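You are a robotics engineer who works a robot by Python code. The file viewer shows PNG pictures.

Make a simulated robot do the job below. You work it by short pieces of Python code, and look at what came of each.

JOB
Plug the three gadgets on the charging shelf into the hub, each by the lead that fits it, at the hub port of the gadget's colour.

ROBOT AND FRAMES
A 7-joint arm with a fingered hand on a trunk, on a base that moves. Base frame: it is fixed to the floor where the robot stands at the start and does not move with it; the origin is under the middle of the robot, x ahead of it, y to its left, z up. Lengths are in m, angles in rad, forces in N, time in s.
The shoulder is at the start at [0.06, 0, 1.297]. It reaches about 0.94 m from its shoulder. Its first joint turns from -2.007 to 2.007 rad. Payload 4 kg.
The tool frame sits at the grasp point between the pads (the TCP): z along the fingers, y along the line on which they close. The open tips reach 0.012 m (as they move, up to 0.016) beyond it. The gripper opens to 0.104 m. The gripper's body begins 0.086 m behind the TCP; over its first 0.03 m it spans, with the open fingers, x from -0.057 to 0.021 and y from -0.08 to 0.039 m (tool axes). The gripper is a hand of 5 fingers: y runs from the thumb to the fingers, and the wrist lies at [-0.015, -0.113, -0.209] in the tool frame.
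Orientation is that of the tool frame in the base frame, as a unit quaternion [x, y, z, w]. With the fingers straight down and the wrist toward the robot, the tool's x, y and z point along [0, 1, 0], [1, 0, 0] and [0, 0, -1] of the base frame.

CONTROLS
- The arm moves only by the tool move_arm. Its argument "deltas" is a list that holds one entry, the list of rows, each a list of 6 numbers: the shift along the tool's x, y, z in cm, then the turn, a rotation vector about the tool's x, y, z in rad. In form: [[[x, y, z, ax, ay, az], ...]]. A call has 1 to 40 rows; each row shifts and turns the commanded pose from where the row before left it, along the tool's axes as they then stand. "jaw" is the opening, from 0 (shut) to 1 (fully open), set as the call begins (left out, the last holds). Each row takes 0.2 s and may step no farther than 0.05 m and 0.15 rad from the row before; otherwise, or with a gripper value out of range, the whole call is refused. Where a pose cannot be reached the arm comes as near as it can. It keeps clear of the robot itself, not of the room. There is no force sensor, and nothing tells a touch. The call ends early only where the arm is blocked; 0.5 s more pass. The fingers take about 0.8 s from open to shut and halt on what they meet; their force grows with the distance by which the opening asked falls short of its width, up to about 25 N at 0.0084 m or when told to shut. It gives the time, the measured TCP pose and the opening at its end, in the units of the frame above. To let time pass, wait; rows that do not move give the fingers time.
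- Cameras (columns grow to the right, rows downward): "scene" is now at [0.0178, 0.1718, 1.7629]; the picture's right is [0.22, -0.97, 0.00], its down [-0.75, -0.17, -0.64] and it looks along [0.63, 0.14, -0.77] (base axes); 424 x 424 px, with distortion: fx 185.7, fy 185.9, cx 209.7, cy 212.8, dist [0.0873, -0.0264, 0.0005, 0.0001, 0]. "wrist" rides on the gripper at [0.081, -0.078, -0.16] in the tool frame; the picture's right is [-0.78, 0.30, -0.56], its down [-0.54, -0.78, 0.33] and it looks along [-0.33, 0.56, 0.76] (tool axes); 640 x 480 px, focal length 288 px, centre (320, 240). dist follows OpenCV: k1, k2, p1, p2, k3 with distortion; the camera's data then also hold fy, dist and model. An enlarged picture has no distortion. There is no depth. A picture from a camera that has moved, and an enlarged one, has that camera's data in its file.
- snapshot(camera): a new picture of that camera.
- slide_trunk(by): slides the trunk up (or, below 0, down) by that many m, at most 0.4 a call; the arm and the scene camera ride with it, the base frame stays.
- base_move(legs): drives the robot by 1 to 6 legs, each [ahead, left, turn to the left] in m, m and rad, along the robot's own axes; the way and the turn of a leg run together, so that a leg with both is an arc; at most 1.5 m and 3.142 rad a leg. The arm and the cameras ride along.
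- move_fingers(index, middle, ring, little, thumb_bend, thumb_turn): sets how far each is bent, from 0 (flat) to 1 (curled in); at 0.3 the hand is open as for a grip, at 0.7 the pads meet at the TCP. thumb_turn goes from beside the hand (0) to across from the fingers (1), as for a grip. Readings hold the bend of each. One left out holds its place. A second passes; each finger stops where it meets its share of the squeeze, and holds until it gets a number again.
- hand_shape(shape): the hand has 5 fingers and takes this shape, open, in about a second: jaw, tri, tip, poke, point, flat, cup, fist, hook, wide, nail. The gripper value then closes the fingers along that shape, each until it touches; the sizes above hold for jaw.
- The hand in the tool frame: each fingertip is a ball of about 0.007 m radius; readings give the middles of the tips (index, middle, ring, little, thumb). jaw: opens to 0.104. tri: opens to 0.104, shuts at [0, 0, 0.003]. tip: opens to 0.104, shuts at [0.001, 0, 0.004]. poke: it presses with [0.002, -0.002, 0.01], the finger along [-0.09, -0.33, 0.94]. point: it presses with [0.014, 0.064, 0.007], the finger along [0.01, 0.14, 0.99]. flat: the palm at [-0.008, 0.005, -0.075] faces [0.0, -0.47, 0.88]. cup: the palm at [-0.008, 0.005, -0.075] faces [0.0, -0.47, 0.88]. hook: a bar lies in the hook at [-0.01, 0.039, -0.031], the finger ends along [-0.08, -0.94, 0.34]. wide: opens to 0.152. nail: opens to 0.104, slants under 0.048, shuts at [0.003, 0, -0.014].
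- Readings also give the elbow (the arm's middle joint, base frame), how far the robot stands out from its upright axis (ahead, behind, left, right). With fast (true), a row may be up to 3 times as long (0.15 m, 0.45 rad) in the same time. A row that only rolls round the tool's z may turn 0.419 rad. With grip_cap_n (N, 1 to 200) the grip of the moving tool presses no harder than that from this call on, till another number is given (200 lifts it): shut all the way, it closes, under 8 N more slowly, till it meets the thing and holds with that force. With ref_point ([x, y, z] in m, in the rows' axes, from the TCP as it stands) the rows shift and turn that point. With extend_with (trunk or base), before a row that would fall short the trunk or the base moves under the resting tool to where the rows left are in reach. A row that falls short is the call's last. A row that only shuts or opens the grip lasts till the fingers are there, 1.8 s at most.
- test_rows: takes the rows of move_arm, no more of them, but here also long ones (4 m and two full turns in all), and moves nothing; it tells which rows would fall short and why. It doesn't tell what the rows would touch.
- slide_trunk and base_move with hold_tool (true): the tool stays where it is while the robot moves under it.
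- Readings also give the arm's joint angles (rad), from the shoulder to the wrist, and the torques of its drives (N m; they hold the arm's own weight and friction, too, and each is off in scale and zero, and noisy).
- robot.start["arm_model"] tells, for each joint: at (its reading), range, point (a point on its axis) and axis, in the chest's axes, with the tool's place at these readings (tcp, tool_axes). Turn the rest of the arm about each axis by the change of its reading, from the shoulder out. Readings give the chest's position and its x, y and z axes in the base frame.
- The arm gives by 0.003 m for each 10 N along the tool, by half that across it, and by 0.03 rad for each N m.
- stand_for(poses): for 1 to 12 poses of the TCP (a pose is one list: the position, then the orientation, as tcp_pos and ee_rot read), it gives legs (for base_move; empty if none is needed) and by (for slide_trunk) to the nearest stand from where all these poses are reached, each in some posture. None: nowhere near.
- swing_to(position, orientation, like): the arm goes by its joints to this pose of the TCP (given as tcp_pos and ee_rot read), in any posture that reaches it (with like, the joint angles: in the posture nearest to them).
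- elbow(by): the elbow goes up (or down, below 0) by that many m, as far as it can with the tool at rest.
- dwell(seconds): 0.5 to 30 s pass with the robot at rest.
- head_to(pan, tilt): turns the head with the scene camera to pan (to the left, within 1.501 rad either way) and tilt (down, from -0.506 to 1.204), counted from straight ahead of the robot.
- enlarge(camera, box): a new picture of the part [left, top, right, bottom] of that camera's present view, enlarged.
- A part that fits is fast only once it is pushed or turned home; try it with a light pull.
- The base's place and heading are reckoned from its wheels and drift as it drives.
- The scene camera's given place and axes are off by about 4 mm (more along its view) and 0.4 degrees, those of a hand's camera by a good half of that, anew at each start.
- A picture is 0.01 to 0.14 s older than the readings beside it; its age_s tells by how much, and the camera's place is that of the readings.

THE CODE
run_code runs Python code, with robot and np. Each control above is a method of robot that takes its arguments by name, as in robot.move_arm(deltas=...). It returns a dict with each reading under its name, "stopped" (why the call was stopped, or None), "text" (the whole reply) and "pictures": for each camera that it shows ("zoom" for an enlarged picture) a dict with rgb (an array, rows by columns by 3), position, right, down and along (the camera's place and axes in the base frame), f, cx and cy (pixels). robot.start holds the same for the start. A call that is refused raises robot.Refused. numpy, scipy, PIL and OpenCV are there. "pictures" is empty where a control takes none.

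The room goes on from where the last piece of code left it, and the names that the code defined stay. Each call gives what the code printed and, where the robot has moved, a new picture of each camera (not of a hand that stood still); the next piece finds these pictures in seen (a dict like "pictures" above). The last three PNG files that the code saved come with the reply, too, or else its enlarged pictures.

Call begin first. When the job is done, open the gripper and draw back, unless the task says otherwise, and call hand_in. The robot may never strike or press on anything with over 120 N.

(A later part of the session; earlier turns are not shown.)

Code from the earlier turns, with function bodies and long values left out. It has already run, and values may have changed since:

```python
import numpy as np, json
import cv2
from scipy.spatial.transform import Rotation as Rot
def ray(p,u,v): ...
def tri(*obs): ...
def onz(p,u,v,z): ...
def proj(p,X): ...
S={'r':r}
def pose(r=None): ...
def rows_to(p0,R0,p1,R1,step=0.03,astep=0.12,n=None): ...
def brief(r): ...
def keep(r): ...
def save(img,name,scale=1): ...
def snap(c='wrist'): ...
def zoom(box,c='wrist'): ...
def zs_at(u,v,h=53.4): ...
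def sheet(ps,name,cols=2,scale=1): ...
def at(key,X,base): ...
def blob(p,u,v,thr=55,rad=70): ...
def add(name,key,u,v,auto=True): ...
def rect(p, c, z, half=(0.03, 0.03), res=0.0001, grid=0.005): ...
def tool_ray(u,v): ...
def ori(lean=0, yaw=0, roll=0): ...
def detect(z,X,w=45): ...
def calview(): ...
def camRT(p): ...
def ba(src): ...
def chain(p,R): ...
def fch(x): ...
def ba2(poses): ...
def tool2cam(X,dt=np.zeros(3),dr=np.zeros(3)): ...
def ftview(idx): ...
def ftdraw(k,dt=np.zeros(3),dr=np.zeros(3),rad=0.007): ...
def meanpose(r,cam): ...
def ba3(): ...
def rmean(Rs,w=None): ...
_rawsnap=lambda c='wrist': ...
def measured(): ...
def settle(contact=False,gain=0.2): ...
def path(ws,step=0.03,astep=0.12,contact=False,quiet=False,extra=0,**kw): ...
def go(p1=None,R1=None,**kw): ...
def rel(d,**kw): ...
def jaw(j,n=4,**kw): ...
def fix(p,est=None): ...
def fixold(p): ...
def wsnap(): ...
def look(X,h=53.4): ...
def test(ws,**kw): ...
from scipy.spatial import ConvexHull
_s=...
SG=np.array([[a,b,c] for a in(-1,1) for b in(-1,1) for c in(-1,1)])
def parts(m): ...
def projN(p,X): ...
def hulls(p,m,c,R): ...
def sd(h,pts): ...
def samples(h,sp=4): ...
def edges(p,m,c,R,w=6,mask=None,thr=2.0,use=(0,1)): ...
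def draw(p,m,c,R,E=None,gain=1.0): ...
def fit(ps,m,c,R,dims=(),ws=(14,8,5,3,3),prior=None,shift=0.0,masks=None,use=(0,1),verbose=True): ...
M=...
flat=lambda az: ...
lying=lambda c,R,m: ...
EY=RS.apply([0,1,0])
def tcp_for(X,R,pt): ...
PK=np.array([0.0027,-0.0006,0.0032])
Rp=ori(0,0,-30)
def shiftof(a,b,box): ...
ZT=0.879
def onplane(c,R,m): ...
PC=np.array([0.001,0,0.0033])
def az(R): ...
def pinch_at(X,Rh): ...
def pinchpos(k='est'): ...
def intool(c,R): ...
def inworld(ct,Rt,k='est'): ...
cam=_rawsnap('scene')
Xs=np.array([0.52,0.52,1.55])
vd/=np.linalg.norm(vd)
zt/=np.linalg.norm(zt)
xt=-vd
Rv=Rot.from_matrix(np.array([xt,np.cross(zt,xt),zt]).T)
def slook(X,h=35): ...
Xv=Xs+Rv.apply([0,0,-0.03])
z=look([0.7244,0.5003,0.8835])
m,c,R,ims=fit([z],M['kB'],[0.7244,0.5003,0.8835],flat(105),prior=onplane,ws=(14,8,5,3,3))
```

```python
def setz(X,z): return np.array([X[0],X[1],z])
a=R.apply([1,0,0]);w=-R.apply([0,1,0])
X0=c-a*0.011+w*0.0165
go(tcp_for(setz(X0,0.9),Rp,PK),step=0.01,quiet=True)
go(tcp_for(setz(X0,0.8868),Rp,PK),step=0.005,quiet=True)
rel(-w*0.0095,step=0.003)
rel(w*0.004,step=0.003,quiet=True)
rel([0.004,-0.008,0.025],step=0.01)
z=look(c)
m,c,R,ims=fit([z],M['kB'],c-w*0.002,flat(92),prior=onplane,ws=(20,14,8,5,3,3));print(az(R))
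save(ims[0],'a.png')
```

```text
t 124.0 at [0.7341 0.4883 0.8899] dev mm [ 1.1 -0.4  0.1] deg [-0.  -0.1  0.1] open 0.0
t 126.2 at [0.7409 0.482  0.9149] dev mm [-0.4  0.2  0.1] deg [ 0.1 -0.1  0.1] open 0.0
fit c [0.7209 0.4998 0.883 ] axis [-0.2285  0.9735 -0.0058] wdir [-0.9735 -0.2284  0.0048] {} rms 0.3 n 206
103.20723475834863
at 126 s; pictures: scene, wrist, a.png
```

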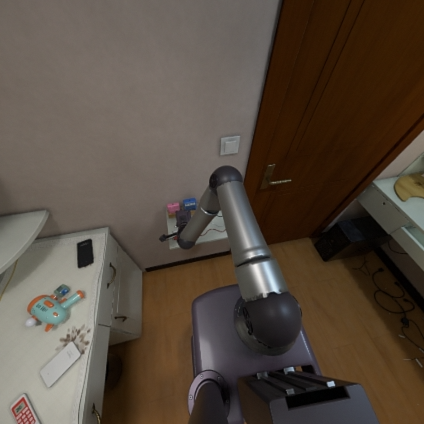

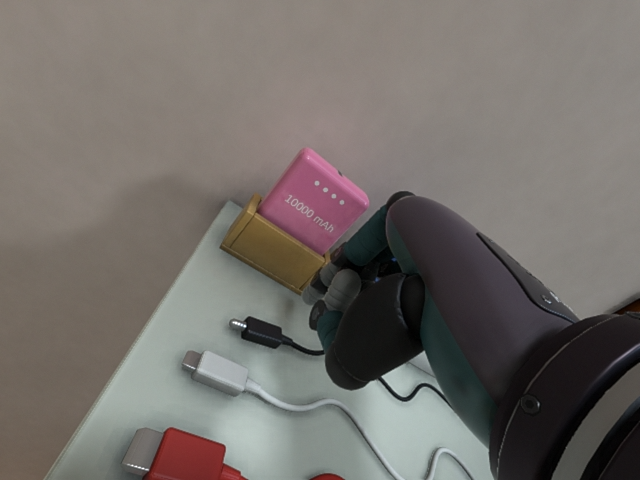

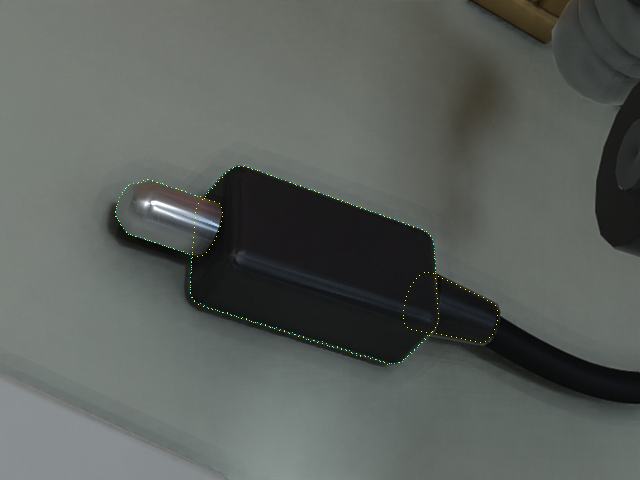

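```python
go([0.71,0.49,0.95],ori(0,0,-15),quiet=True)
go([0.70,0.48,0.96],ori(20),quiet=True)
keep(robot.hand_shape(shape='tip'));jaw(0.2,6)
print(S['r']['opening'],S['r']['fingertips'])
Rh=ori(42,98.5-93.4)
go(pinch_at(setz(c,0.91),Rh),Rh,step=0.02)
go(pinch_at(setz(c,0.895),Rh),Rh,step=0.005)
z=look(c)
m,c,R,ims=fit([z],M['kB'],c,R,prior=onplane,ws=(10,5,3,3));print(az(R),pinchpos())
save(ims[0],'a.png')
```

```text
0.0222 [[0.0002, 0.0176, 0.0048], [-0.01, -0.0041, -0.0472], [-0.0251, -0.0071, -0.0553], [-0.0366, -0.0089, -0.0628], [0.0003, -0.0176, 0.0032]]
t 134.0 at [0.7215 0.4957 0.9123] dev mm [ 0.1 -1.1  0.6] deg [-0.1  0.3 -0.2] open 0.0222
t 135.4 at [0.721  0.4952 0.8961] dev mm [-0.3 -1.7 -0.7] deg [-0.2  0.3 -0.2] open 0.0222
fit c [0.7211 0.5004 0.8843] axis [-0.2334  0.9724  0.0005] wdir [-0.9724 -0.2334  0.0032] {} rms 0.4 n 130
103.49687736246128 [0.7208 0.4989 0.8947]
at 135 s; pictures: scene, wrist, a.png
```

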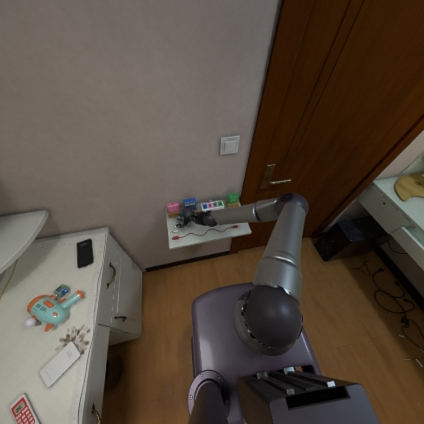

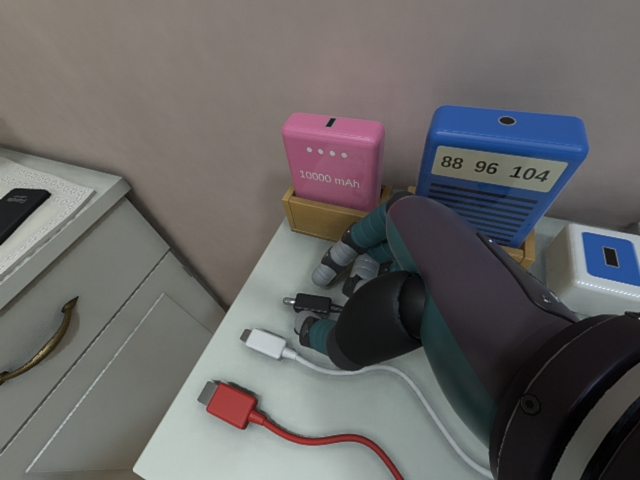

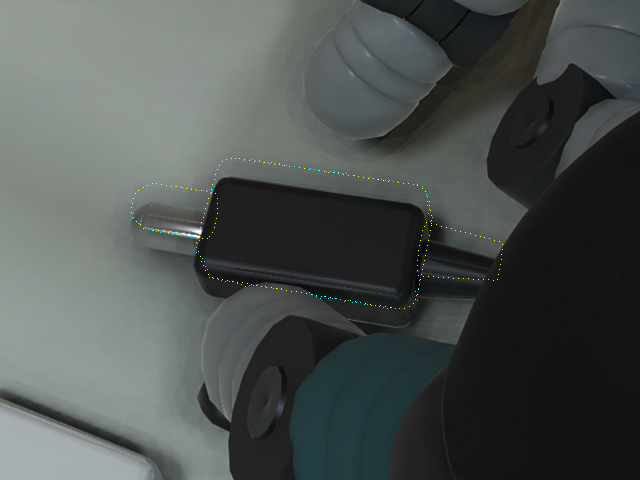

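```python
def coarse(p,m,c,R,rad=36,mask=None):
    hs=hulls(p,m,c,R);im=cv2.GaussianBlur(np.sqrt(p['rgb'].astype(np.float32))*16,(0,0),1.5)
    gx=cv2.Sobel(im,cv2.CV_32F,1,0)/8;gy=cv2.Sobel(im,cv2.CV_32F,0,1)/8
    Pn=[];Nn=[]
    for i in range(3):
        pts,n=samples(hs[i],3);ok=np.ones(len(pts),bool)
        for j in range(3):
            if j!=i: ok&=sd(hs[j],pts)>1
        if mask is not None: ok&=mask(pts)
        Pn.append(pts[ok]);Nn.append(n[ok])
    Pn=np.vstack(Pn);Nn=np.vstack(Nn);best=(-1,0,0)
    for du in range(-rad,rad+1,2):
        for dv in range(-rad,rad+1,2):
            u=np.clip(Pn[:,0]+du,0,639).astype(int);v=np.clip(Pn[:,1]+dv,0,479).astype(int)
            g=np.linalg.norm(gx[v,u]*Nn[:,:1]+gy[v,u]*Nn[:,1:],axis=1);sc=np.minimum(g,8).mean()
            if sc>best[0]: best=(sc,du,dv)
    d=(c-p['position'])@p['along']
    return c+(best[1]*p['right']+best[2]*p['down'])*d/p['f']
def fitlying(z,mk,c,R,rad=36):
    c1=coarse(z,M[mk],c,R,rad);o=z['position'];c1=o+(c1-o)*(ZT+0.0045-o[2])/(c1-o)[2]
    m,c,R,ims=fit([z],M[mk],c1,R,prior=onplane,ws=(8,5,3,3));return c,R,ims[0]
c,R,im=fitlying(z,'kB',c,R);print(az(R),pinchpos(),S['cmd'][0]+Rh.apply(PC))
save(im,'a.png')
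```

```text
fit c [0.7194 0.5001 0.8827] axis [-0.2297  0.9732 -0.0066] wdir [-0.9732 -0.2298 -0.002 ] {} rms 0.29 n 157
103.28195034986135 [0.7208 0.4989 0.8947] [0.7209 0.4994 0.8949]
at 135 s; pictures: a.png
```

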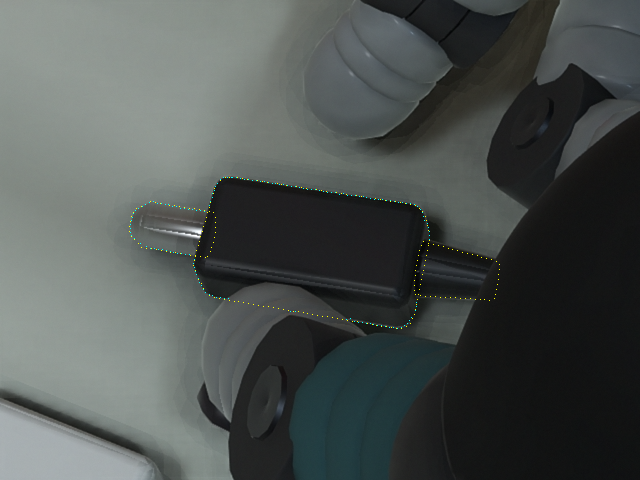

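```python
def track_down(X,steps,dz=-0.0005,stop=True):
    u,v=proj(fix(S['raw']),X);h=53.4;u=min(max(u,h),640-h);v=min(max(v,h*.75),480-h*.75);box=[u-h,v-h*.75,u+h,v+h*.75]
    prev=fix(zoom(box));q=proj(prev,X);q=np.clip(q,[130,110],[510,370]).astype(int)
    e=proj(prev,np.array(X)-[0,0,dz])-proj(prev,X);out=[]
    for k in range(steps):
        r=rel([0,0,dz],quiet=True,contact=True,extra=1);cur=zoom(box)
        sh,sc=shiftof(prev['rgb'],cur['rgb'],(q[0]-90,q[1]-70,q[0]+90,q[1]+70));fr=sh@e/(e@e);out.append(fr)
        print('z %.4f meas %.4f frac %.2f'%(pinchpos('cmd')[2],pinchpos('meas')[2],fr),sh.round(1),r['joint torques'])
        prev=cur
        if stop and len(out)>1 and out[-1]<0.6 and out[-2]<0.8: break
    return out
a=R.apply([1,0,0])
go(pinch_at(setz(c-a*0.001,0.890),Rh),step=0.003,extra=1)
track_down([0.788,0.43,0.965],12)
z=look(c);save(z['rgb'],'a.png')
```

```text
t 136.1 at [0.7202 0.4953 0.8927] dev mm [ 0.2 -0.8  0.9] deg [-0.1  0.3 -0.2] open 0.0222
z 0.8897 meas 0.8905 frac 1.25 [ 2.7 -5.7] [0.68, -17.78, 6.87, 0.76, -0.32, 0.07, -0.13]
z 0.8892 meas 0.8902 frac 0.11 [-8.8 -4. ] [-0.36, -18.09, 6.5, 0.87, -0.13, 0.11, -0.06]
z 0.8887 meas 0.8900 frac 0.34 [ 3.9 -0.3] [-0.18, -17.58, 6.11, 1.05, -0.25, 0.0, -0.15]
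at 138 s; pictures: scene, wrist, a.png
```

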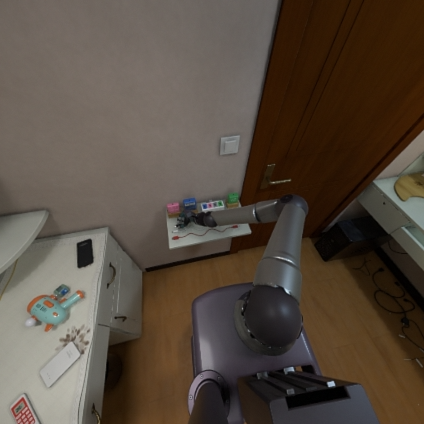

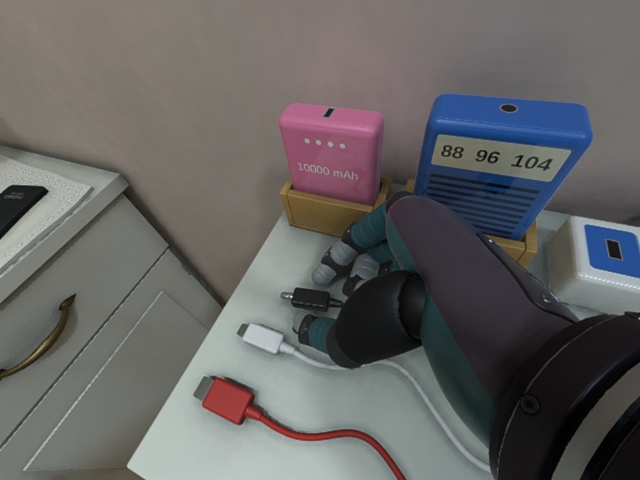

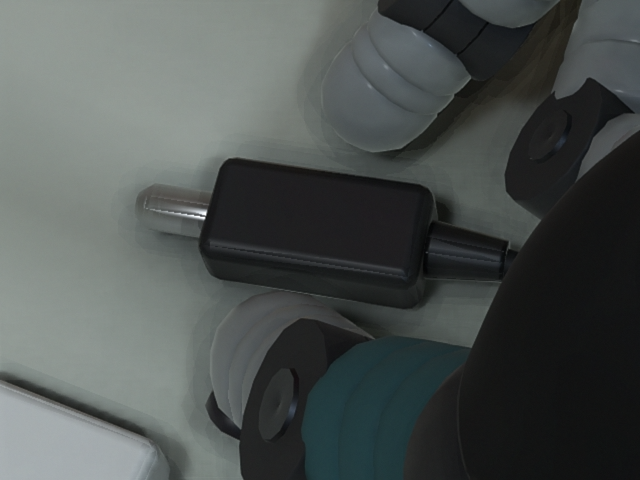

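```python
save(slook([0.72,0.46,0.89],30)['rgb'],'a.png',2)
print(S['r']['fingertips'])
track_down([0.788,0.43,0.965],5,stop=False)
print(S['r']['fingertips'])
z=look(c);save(z['rgb'],'b.png')
```

```text
[[0.0002, 0.0176, 0.0048], [-0.01, -0.0041, -0.0472], [-0.0251, -0.0071, -0.0553], [-0.0363, -0.0089, -0.0618], [0.0005, -0.0183, 0.0032]]
z 0.8882 meas 0.8899 frac 0.60 [ 2.1 -2.5] [-0.23, -16.49, 5.14, 0.68, -0.31, 0.03, -0.23]
z 0.8877 meas 0.8899 frac 1.42 [ 7.5 -4.8] [0.27, -16.45, 4.93, 0.82, -0.39, -0.2, -0.23]
t 140.5 at [0.7199 0.4957 0.8921] dev mm [-0.1 -0.3  3.1] deg [ 0.2  0.2 -0.1] open 0.0251
z 0.8872 meas 0.8903 frac -0.53 [-0.9  2.5] [-0.79, -16.44, 3.38, 0.2, -0.19, -0.24, -0.28]
t 141.5 at [0.7198 0.4954 0.8928] dev mm [-0.2 -0.6  4.3] deg [ 0.2  0.  -0. ] open 0.0212
z 0.8867 meas 0.8910 frac -1.14 [-5.8  3.9] [0.24, -15.17, 2.96, 0.34, -0.4, -0.53, -0.49]
t 142.6 at [0.7199 0.4945 0.8918] dev mm [-0.1 -1.5  3.8] deg [ 0.2 -0.1 -0.2] open 0.0196
z 0.8862 meas 0.8900 frac 0.08 [-4. -2.] [-0.47, -15.99, 2.87, 0.52, -0.25, -0.24, -0.36]
[[-0.0001, 0.0184, 0.0057], [-0.01, -0.0041, -0.0472], [-0.0251, -0.0069, -0.0545], [-0.0358, -0.0083, -0.062], [-0.0001, -0.0172, 0.002]]
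at 143 s; pictures: scene, wrist, a.png, b.png
```

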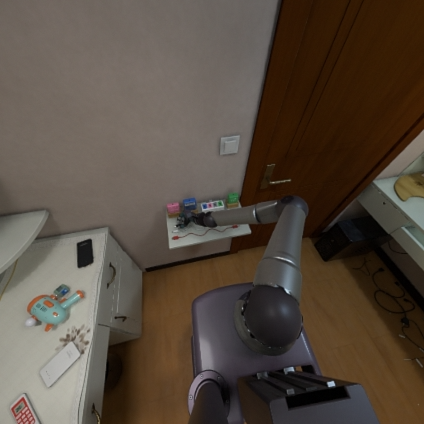

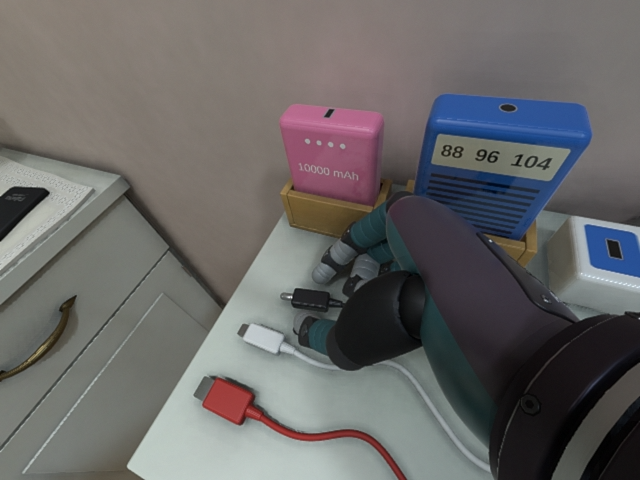

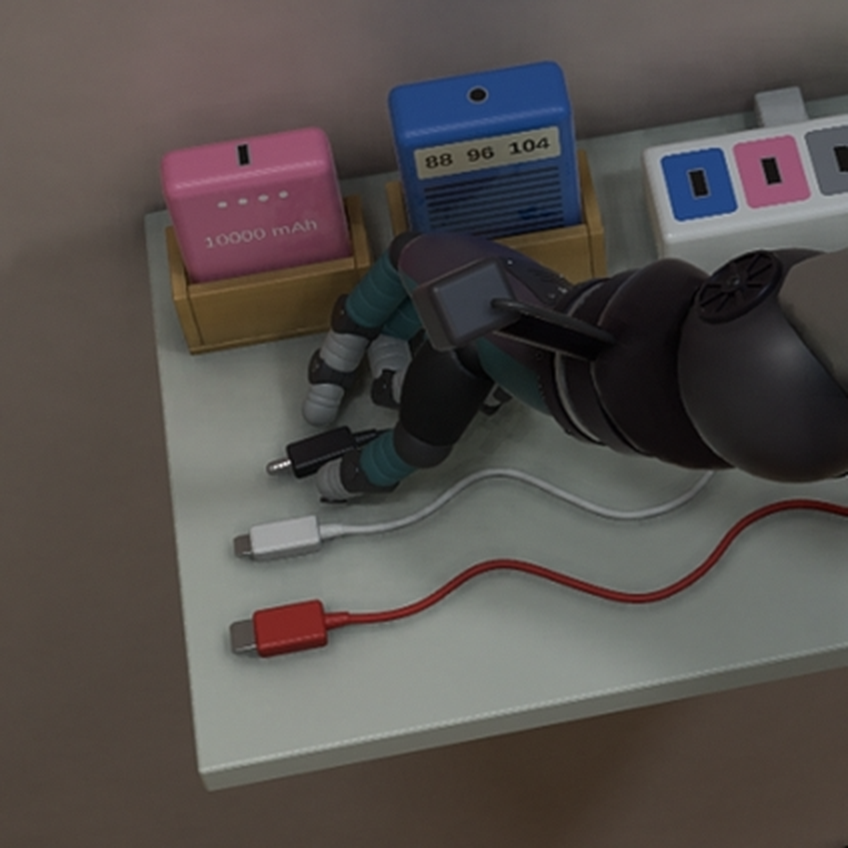

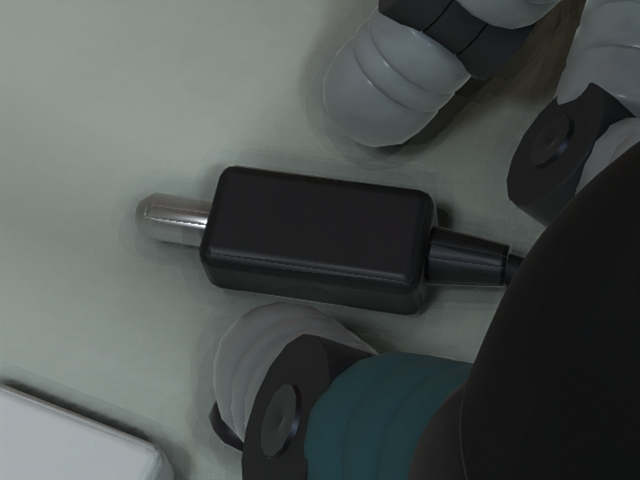

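```python
go(pinch_at(setz(c,0.90),Rh),step=0.004)
Rh=ori(0,az(R)-93.4)
go(pinch_at(setz(c,0.90),Rh),Rh,ref_point=None) if False else path([(pinch_at(setz(c,0.90),ori(20,7)),ori(20,7)),(pinch_at(setz(c,0.896),Rh),Rh)],extra=1)
z=look(c);c,R,im=fitlying(z,'kB',c,R)
go(pinch_at(setz(c,0.8905),Rh),step=0.003,extra=1)
track_down([0.786,0.51,0.95],5,stop=False)
save(im,'a.png')
```

```text
t 143.8 at [0.7204 0.4977 0.9022] dev mm [0.6 0.5 0.4] deg [-0.  -0.2 -0. ] open 0.0203
t 146.1 at [0.7198 0.4989 0.899 ] dev mm [ 0.3 -0.2 -0.3] deg [-0.1  0.1  0.1] open 0.0203
fit c [0.7203 0.4994 0.8826] axis [-0.2441  0.9697  0.0028] wdir [-0.9697 -0.2441 -0.0021] {} rms 0.25 n 174
t 147.0 at [0.7205 0.4996 0.8945] dev mm [-0.1  1.2  0.7] deg [-0.1  0.   0.1] open 0.0203
z 0.8901 meas 0.8909 frac 0.38 [ 1.3 -0.8] [-0.01, -21.06, 1.56, -3.27, -0.21, -0.64, 0.01]
z 0.8896 meas 0.8904 frac 0.23 [ 1.  -0.1] [-0.17, -21.1, 1.28, -3.05, -0.21, -0.59, -0.08]
z 0.8891 meas 0.8903 frac 0.10 [ 0.5 -0. ] [0.1, -21.22, 1.82, -3.17, -0.25, -0.67, 0.01]
z 0.8886 meas 0.8888 frac 0.04 [ 0.2 -0. ] [-0.2, -21.24, 0.99, -2.69, -0.15, -0.53, -0.08]
z 0.8881 meas 0.8888 frac 0.21 [1.  0.1] [0.1, -20.36, 1.33, -3.35, -0.22, -0.53, -0.03]
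at 150 s; pictures: scene, wrist, a.png
```

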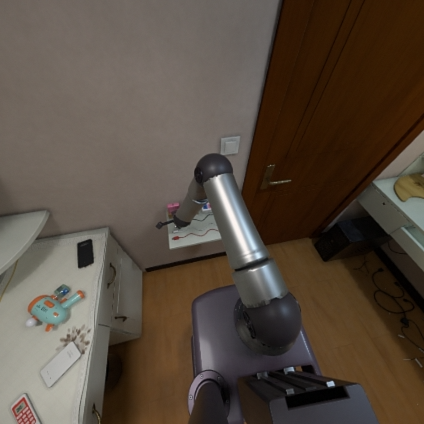

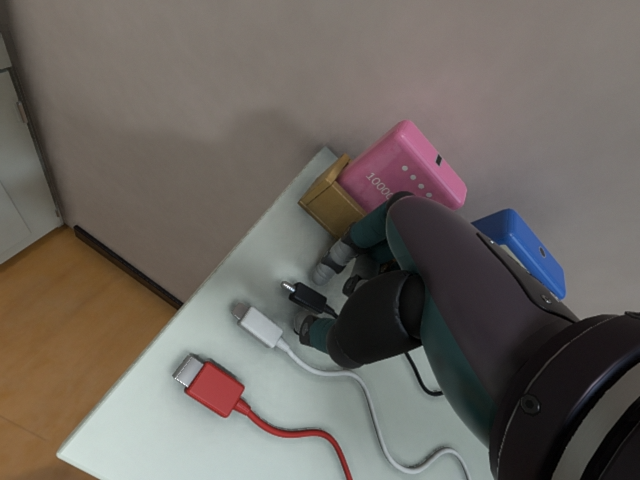

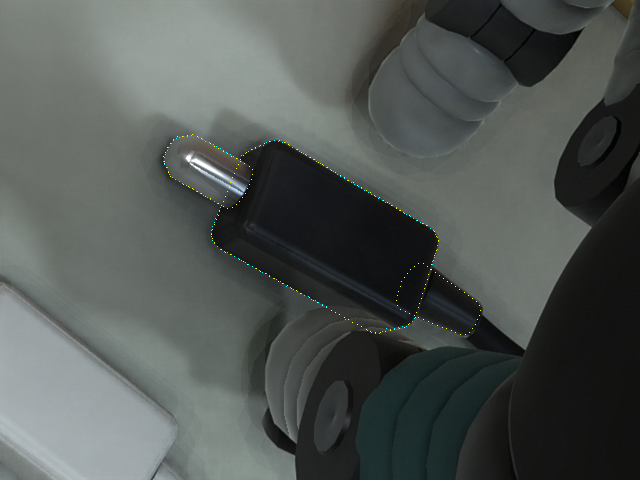

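```python
track_down([0.775,0.553,0.915],4,stop=False)
z=look(c);c,R,im=fitlying(z,'kB',c,R);print(intool(c,R)[0],S['r']['fingertips'])
save(im,'a.png')
```

```text
z 0.8876 meas 0.8885 frac 0.42 [ 1.  -0.9] [-0.03, -19.6, 1.58, -2.31, -0.26, -0.46, -0.06]
z 0.8871 meas 0.8897 frac -0.82 [-0.3  3.7] [0.6, -17.74, 1.81, -2.13, -0.22, -0.3, 0.0]
z 0.8866 meas 0.8894 frac 1.06 [ 1.9 -3. ] [-0.2, -18.65, 0.28, -2.33, -0.09, -0.25, -0.12]
t 152.9 at [0.72   0.4998 0.8924] dev mm [-0.5  1.1  3. ] deg [0.1 0.1 0. ] open 0.0224
z 0.8861 meas 0.8891 frac -1.23 [-1.2  4.6] [-0.29, -18.22, 0.1, -2.38, -0.08, -0.32, -0.13]
fit c [0.7192 0.4999 0.8828] axis [-0.2452  0.9695  0.0016] wdir [-0.9695 -0.2452 -0.0032] {} rms 0.25 n 184
[ 0.0003 -0.0007  0.0096] [[-0.0003, 0.0169, 0.004], [-0.01, -0.0041, -0.0472], [-0.0251, -0.0069, -0.0545], [-0.0358, -0.0083, -0.062], [0.0004, -0.0187, 0.0029]]
at 153 s; pictures: scene, wrist, a.png
```

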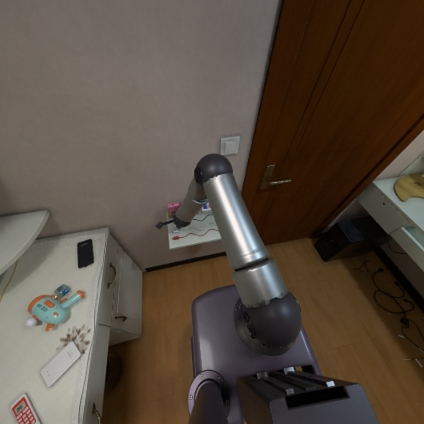

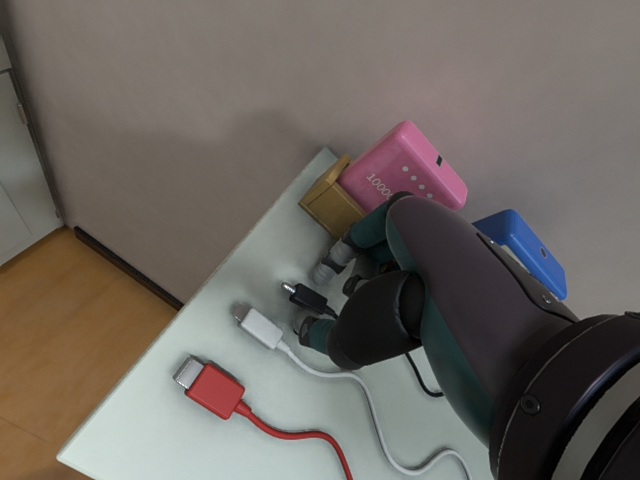

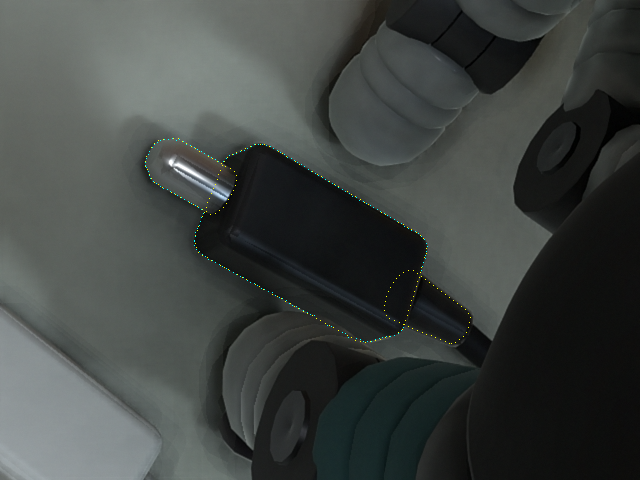

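```python
go(pinch_at(setz(c,0.8888),Rh),step=0.003,extra=1,contact=True)
r=jaw(0.0,6,grip_cap_n=4);print(r['opening'],r['fingertips'][0],r['fingertips'][4])
measured();S['est']=S['meas'];print(pinchpos())
z1=look(c)
r=rel([0,0,0.012],step=0.003);print(r['opening'],r['fingertips'][0],r['fingertips'][4])
z2=look(c+[0,0,0.012])
sheet([z1,z2],'a.png')
```

```text
t 153.9 at [0.7186 0.4994 0.8934] dev mm [-0.8  0.4  1.3] deg [0.1 0.  0.1] open 0.019
0.0104 [0.0012, 0.0101, 0.0039] [0.0003, -0.0141, 0.0031]
[0.7191 0.5002 0.8895]
t 157.3 at [0.7188 0.4997 0.9037] dev mm [-0.7  0.8 -0.4] deg [0.1 0.  0.1] open 0.0105
0.0105 [0.0012, 0.0101, 0.0039] [0.0003, -0.0141, 0.0031]
at 157 s; pictures: scene, wrist, a.png
```

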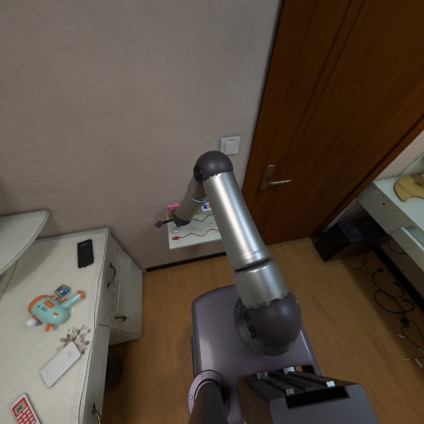

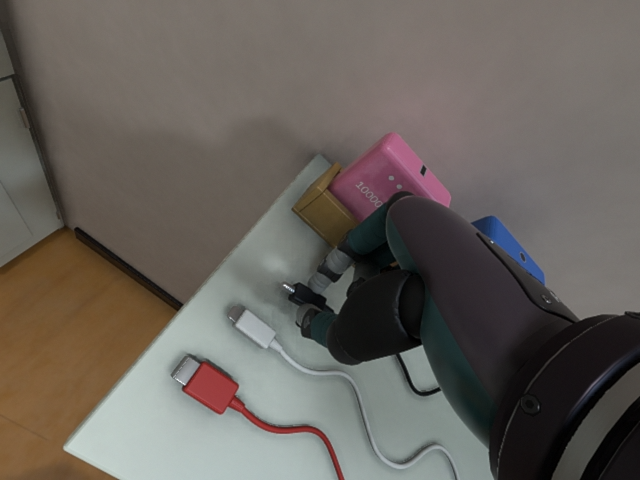

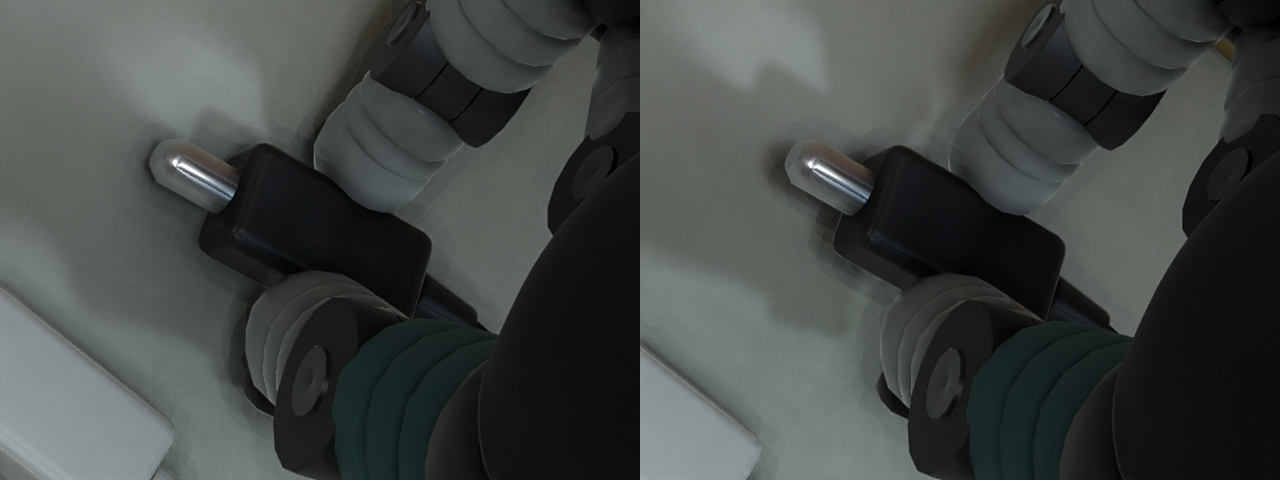

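```python
p=wsnap();print('corners',onz(p,64,449,ZT),onz(p,320,153,ZT))
def notfingers(z,extra=4):
    tips=[np.array(S['r']['fingertips'][0]),np.array(S['r']['fingertips'][4])];tp,tR=z['tool']
    hs=[]
    sph=np.concatenate([_s*s for s in SG])
    for t,r,back in [(tips[0],0.0068,[0,0.012,-0.018]),(tips[1],0.0076,[0,-0.009,-0.02])]:
        pts=np.vstack([t+r*sph,t+back+(r+0.001)*sph]);hs.append(ConvexHull(projN(z,tp+tR.apply(pts))))
    t=tips[1];pts=np.vstack([t+[0,-0.009,-0.02]+0.009*sph,np.array([0,-0.03,-0.055])+0.011*sph]);hs.append(ConvexHull(projN(z,tp+tR.apply(pts))))
    return lambda q:np.all([sd(h,q)>extra for h in hs],0)
def fithand(mk,ct,Rt,ws=(8,5,3,3),rad=16,z=None,ysig=0.001,dosearch=True):
    c,R=inworld(ct,Rt);z=z or look(c+R.apply([0.006,0,0]));mask=notfingers(z)
    if dosearch: c=coarse(z,M[mk],c,R,rad,mask)
    tp,tR=z['tool'];ym=(S['r']['fingertips'][0][1]+S['r']['fingertips'][4][1])/2+0.0004
    pr=lambda c,R,m:[(tR.inv().apply(c-tp)[1]-ym)/ysig]
    m,c,R,ims=fit([z],M[mk],c,R,prior=pr,ws=ws,masks=[mask],verbose=False)
    ct,Rt=tR.inv().apply(c-tp),tR.inv()*R;a=Rt.apply([1,0,0])
    print('in tool mm',(ct*1000).round(1),'theta %.1f'%np.degrees(np.arctan2(a[0],a[2])),'yskew %.1f'%np.degrees(np.arcsin(a[1])),'roll %.1f'%np.degrees(np.arcsin(Rt.apply([0,0,1])[1])))
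    return ct,Rt,ims[0]
ct,Rt=intool(c+[0,0,0.012],R)
ct,Rt,im1=fithand('kB',ct,Rt,ws=(14,8,5,3,3))
go(pinch_at([0.715,0.505,0.94],Rh),step=0.01)
ct,Rt,im2=fithand('kB',ct,Rt,ws=(14,8,5,3,3))
Rh2=ori(-35,5)
go(pinch_at([0.715,0.505,0.945],Rh2),Rh2,astep=0.08)
ct,Rt,im3=fithand('kB',ct,Rt,ws=(14,8,5,3,3))
sheet([im1,im2,im3],'a.png');save(slook([0.72,0.38,0.89],50)['rgb'],'b.png',2)
```

```text
corners [0.5924 0.5507 0.879 ] [0.8516 0.5668 0.879 ]
in tool mm [ 1.2 -0.7  9.5] theta 91.4 yskew -1.6 roll -2.7
t 158.7 at [0.7154 0.5048 0.9421] dev mm [ 0.2  0.8 -1.2] deg [0.  0.1 0. ] open 0.0105
in tool mm [ 1.7 -1.1  8.6] theta 93.7 yskew -1.8 roll -3.5
t 160.8 at [0.7151 0.5072 0.9476] dev mm [ 0.3  1.2 -0.7] deg [0.3 0.1 0.1] open 0.0105
in tool mm [ 1.8 -0.9  8.8] theta 96.1 yskew -1.3 roll -2.8
at 161 s; pictures: scene, wrist, a.png, b.png
```

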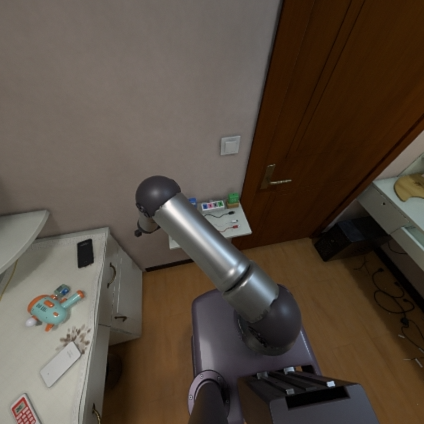

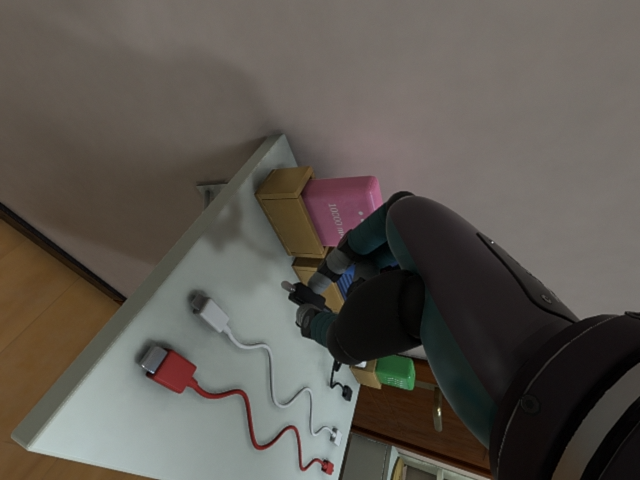

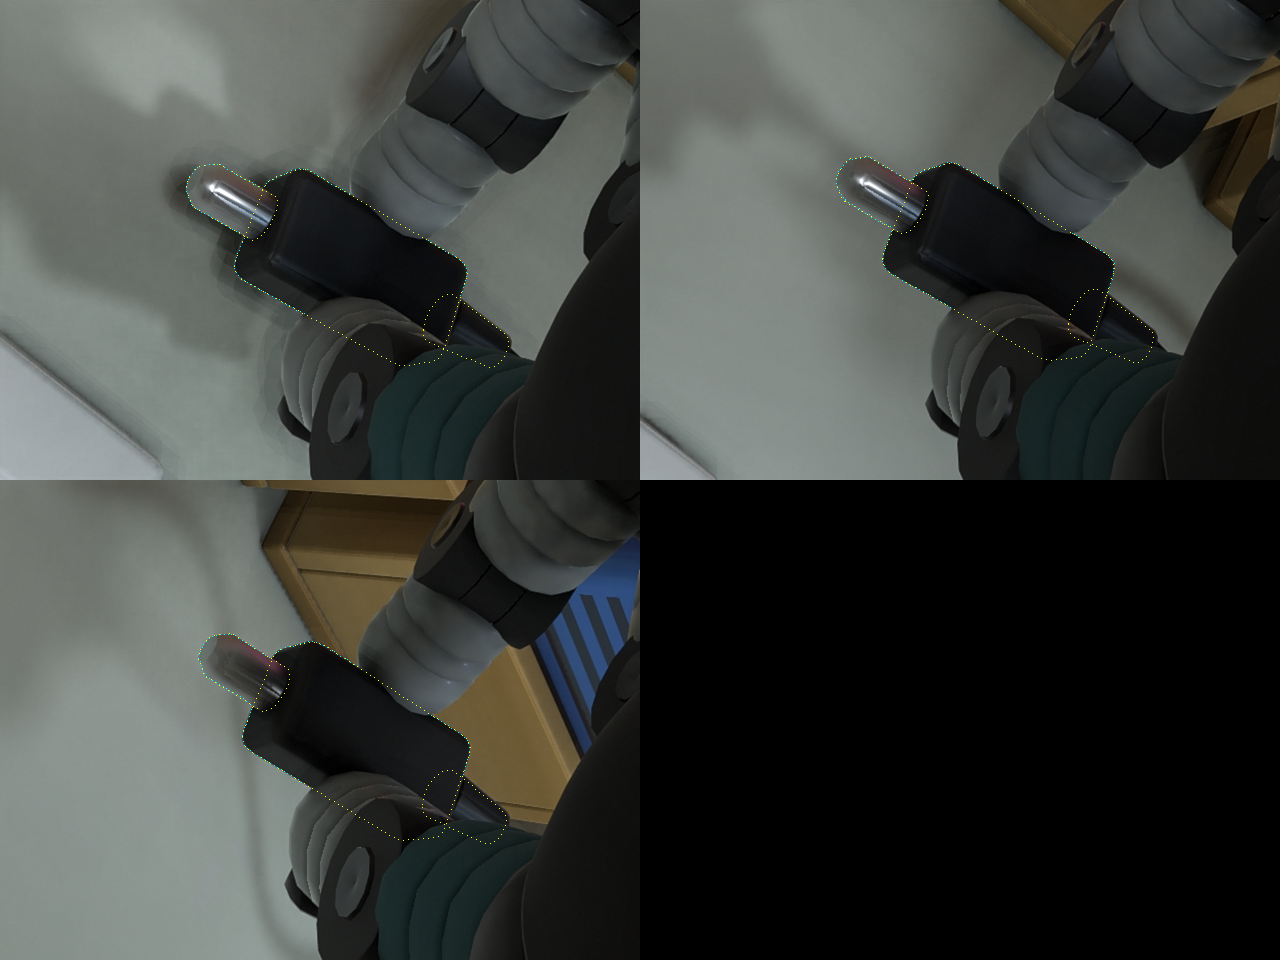

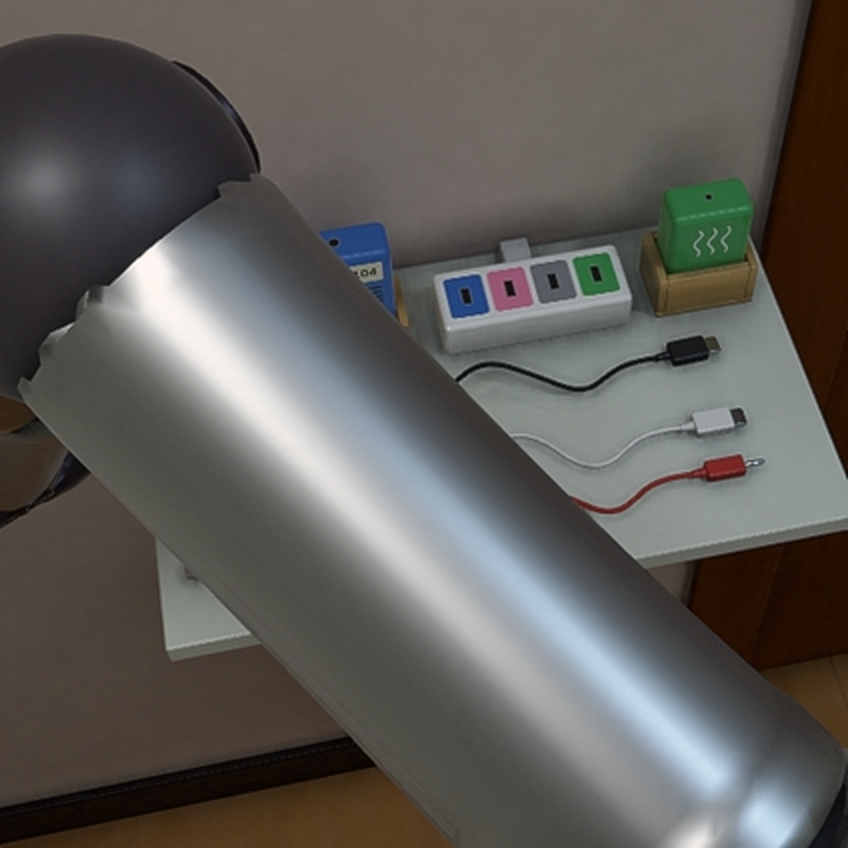

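```python
def hand_for(ct,Rt,c,R):
    Rh=R*Rt.inv();return np.array(c,float)-Rh.apply(ct),Rh
EL=lambda x:np.array([x,0.5507+(x-0.5924)*0.0621,ZT])
Rh=ori(-4,2)
go(pinch_at([0.715,0.51,0.92],Rh),Rh,astep=0.08)
tgt=EL(0.716)+EY*0.010+[0,0,0.0045]
go(tgt+[0,0,0.008]-Rh.apply(ct),step=0.006)
ct,Rt,im1=fithand('kB',ct,Rt,ws=(14,8,5,3,3))
cw,Rw=inworld(ct,Rt);print(cw,Rw.apply([1,0,0]))
save(im1,'a.png');save(slook([0.72,0.38,0.89],50)['rgb'],'b.png',2)
```

```text
t 163.3 at [0.7158 0.5089 0.9236] dev mm [ 0.8 -0.4  0.3] deg [ 0.2 -0.1  0.1] open 0.0105
t 166.0 at [0.7164 0.5659 0.9021] dev mm [-0.  -1.4  1.7] deg [ 0.2 -0.1  0.1] open 0.0105
in tool mm [ 1.8 -1.   8.6] theta 93.7 yskew -1.5 roll -3.9
[0.7153 0.5677 0.8926] [-0.1219  0.9925 -0.0026]
at 166 s; pictures: scene, wrist, a.png, b.png
```

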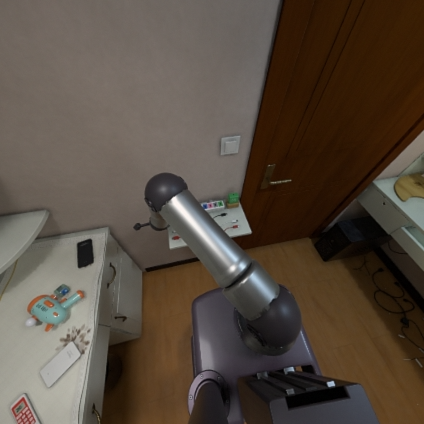

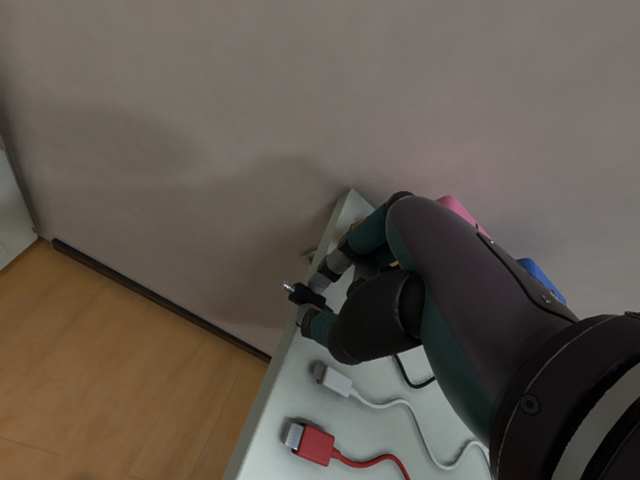

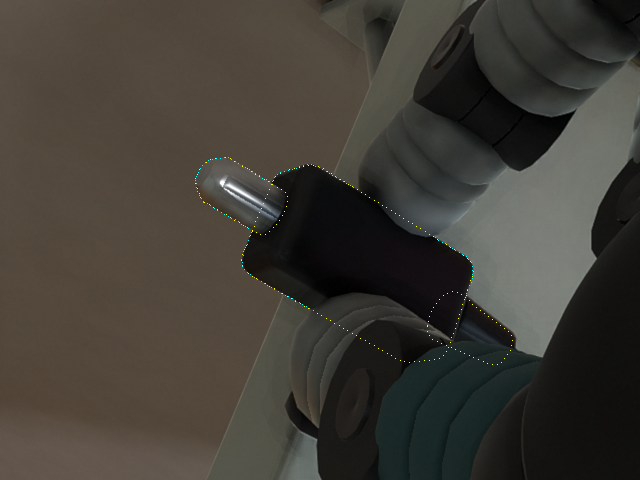

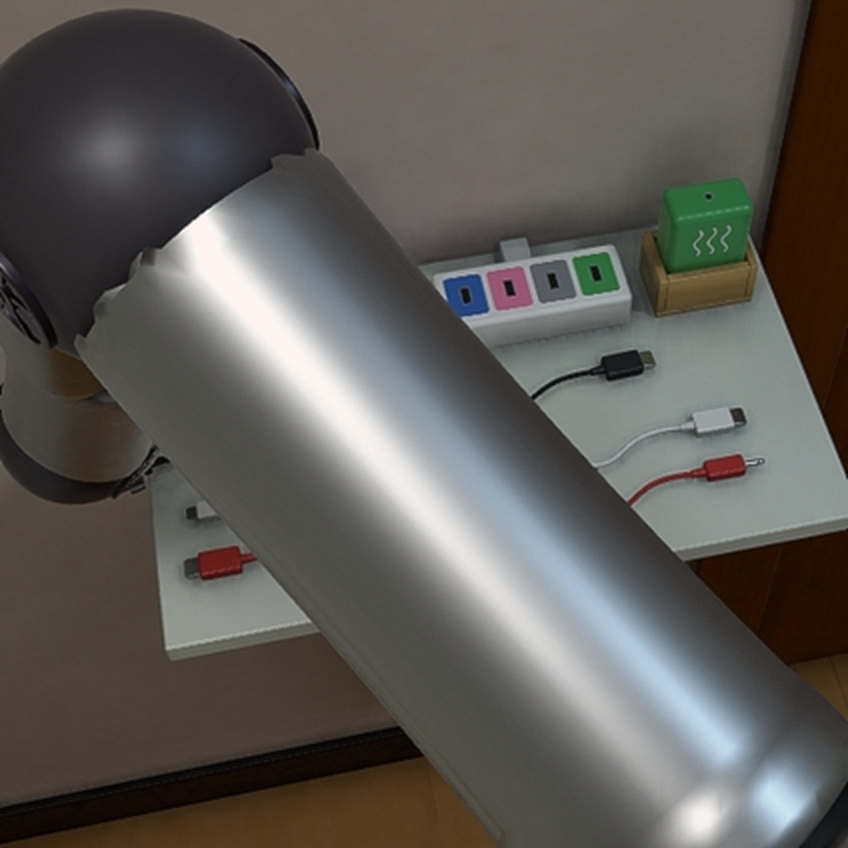

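```python
path([(S['cmd'][0]+EY*0.008+[0,0,-0.005],None),(S['cmd'][0]+EY*0.002+[0,0,-0.0085],None)],step=0.003,extra=1)
cw,Rw=inworld(ct,Rt);print(cw)
jaw(0.22,6);rel([0,0,0.01],step=0.004)
z=look(cw);c1=coarse(z,M['kB'],cw,Rw,40,notfingers(z))
m,c,R,ims=fit([z],M['kB'],c1,Rw,masks=[notfingers(z)],ws=(14,8,5,3,3));print((c-EL(c[0]))@EY)
save(ims[0],'a.png')
```

```text
t 167.8 at [0.717  0.5695 0.8923] dev mm [0.7 0.5 0. ] deg [ 0.1 -0.1  0.1] open 0.0092
[0.7155 0.5703 0.8836]
t 170.9 at [0.7161 0.5682 0.9024] dev mm [-0.4 -0.9  0.2] deg [ 0.1 -0.1  0. ] open 0.0218
fit c [0.7151 0.5704 0.881 ] axis [-0.0808  0.9897 -0.1183] wdir [-0.9938 -0.0892 -0.0671] {} rms 0.19 n 161
0.012074876256532701
at 171 s; pictures: scene, wrist, a.png
```

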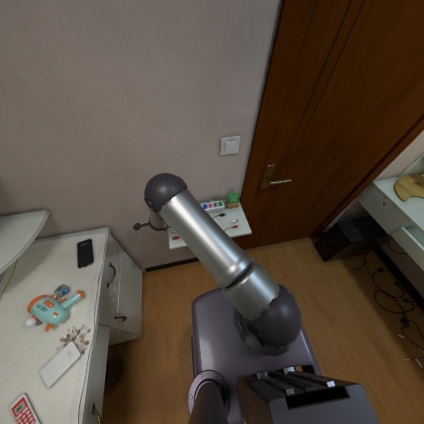

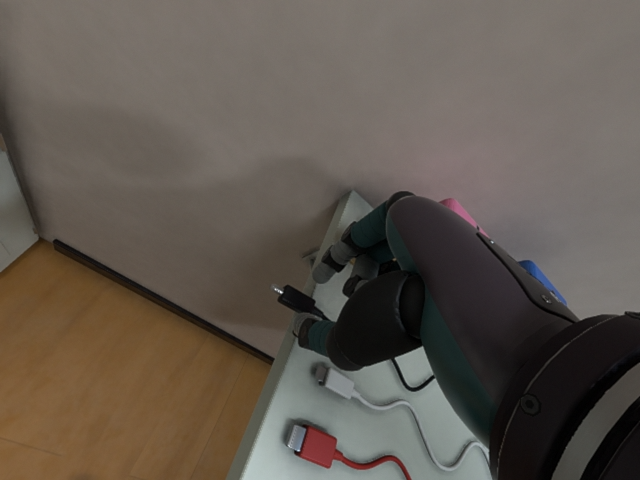

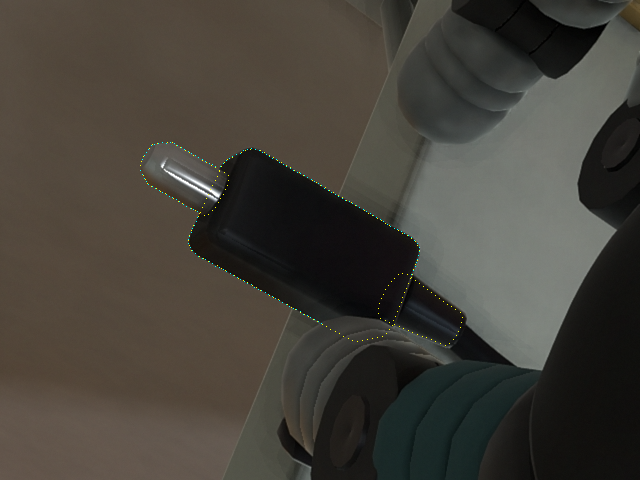

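```python
def Rt_of(theta,sy=None):
    t=np.radians(theta);x=np.array([np.sin(t),0,np.cos(t)]);y=np.array([0,(-1 if theta>0 else 1) if sy is None else sy,0.]);return Rot.from_matrix(np.array([x,y,np.cross(x,y)]).T)
def arc(X0,R0_,X1,R1_,pt=None,n=None):
    pt=PC if pt is None else pt;dv=(R0_.inv()*R1_).as_rotvec();n=n or max(1,int(np.ceil(np.linalg.norm(dv)/0.1)),int(np.ceil(np.linalg.norm(np.array(X1)-X0)/0.012)));out=[]
    for k in range(1,n+1):
        Rk=R0_*Rot.from_rotvec(dv*k/n);out.append((np.array(X0)+(np.array(X1)-X0)*k/n-Rk.apply(pt),Rk))
    return out
def gop(X1,R1=None,pt=None,n=None,**kw):
    pt=PC if pt is None else pt;cp,cR=S['cmd'];return path(arc(cp+cR.apply(pt),cR,X1,cR if R1 is None else R1,pt,n),**kw)
def fitfree(mk,c,R,rad=36,ws=(10,6,4,3),prior=None,z=None):
    z=z or look(c+R.apply([0.003,0,0]));mask=notfingers(z);c1=coarse(z,M[mk],c,R,rad,mask) if rad else c
    m,c,R,ims=fit([z],M[mk],c1,R,masks=[mask],ws=ws,prior=prior);return c,R,ims[0]
Rh=R*Rt_of(47).inv();print(np.degrees((ori(0).inv()*Rh).as_rotvec()))
gop(c+[0,0,0.016],Rh,extra=1)
c,R,im1=fitfree('kB',c,R)
gop(c+[0,0,0.0005]-R.apply([0.001,0,0]),n=5,extra=1)
c,R,im2=fitfree('kB',c,R);print(intool(c,R)[0])
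sheet([im1,im2],'a.png')
```

```text
[-3.1715 36.2342 -2.8842]
t 173.2 at [0.7154 0.5666 0.899 ] dev mm [ 0.2 -1.  -0. ] deg [-0.2  0.1 -0. ] open 0.0218
fit c [0.716  0.5713 0.8815] axis [-0.0668  0.9848 -0.1602] wdir [-0.9949 -0.0779 -0.0642] {} rms 0.2 n 135
t 174.6 at [0.7171 0.5675 0.8845] dev mm [ 0.9 -0.1  0.2] deg [-0.   0.1  0. ] open 0.0218
fit c [0.7161 0.5714 0.8812] axis [-0.0659  0.9847 -0.1616] wdir [-0.9944 -0.0782 -0.0713] {} rms 0.21 n 180
[ 0.0012 -0.0003  0.0048]
at 175 s; pictures: scene, wrist, a.png
```

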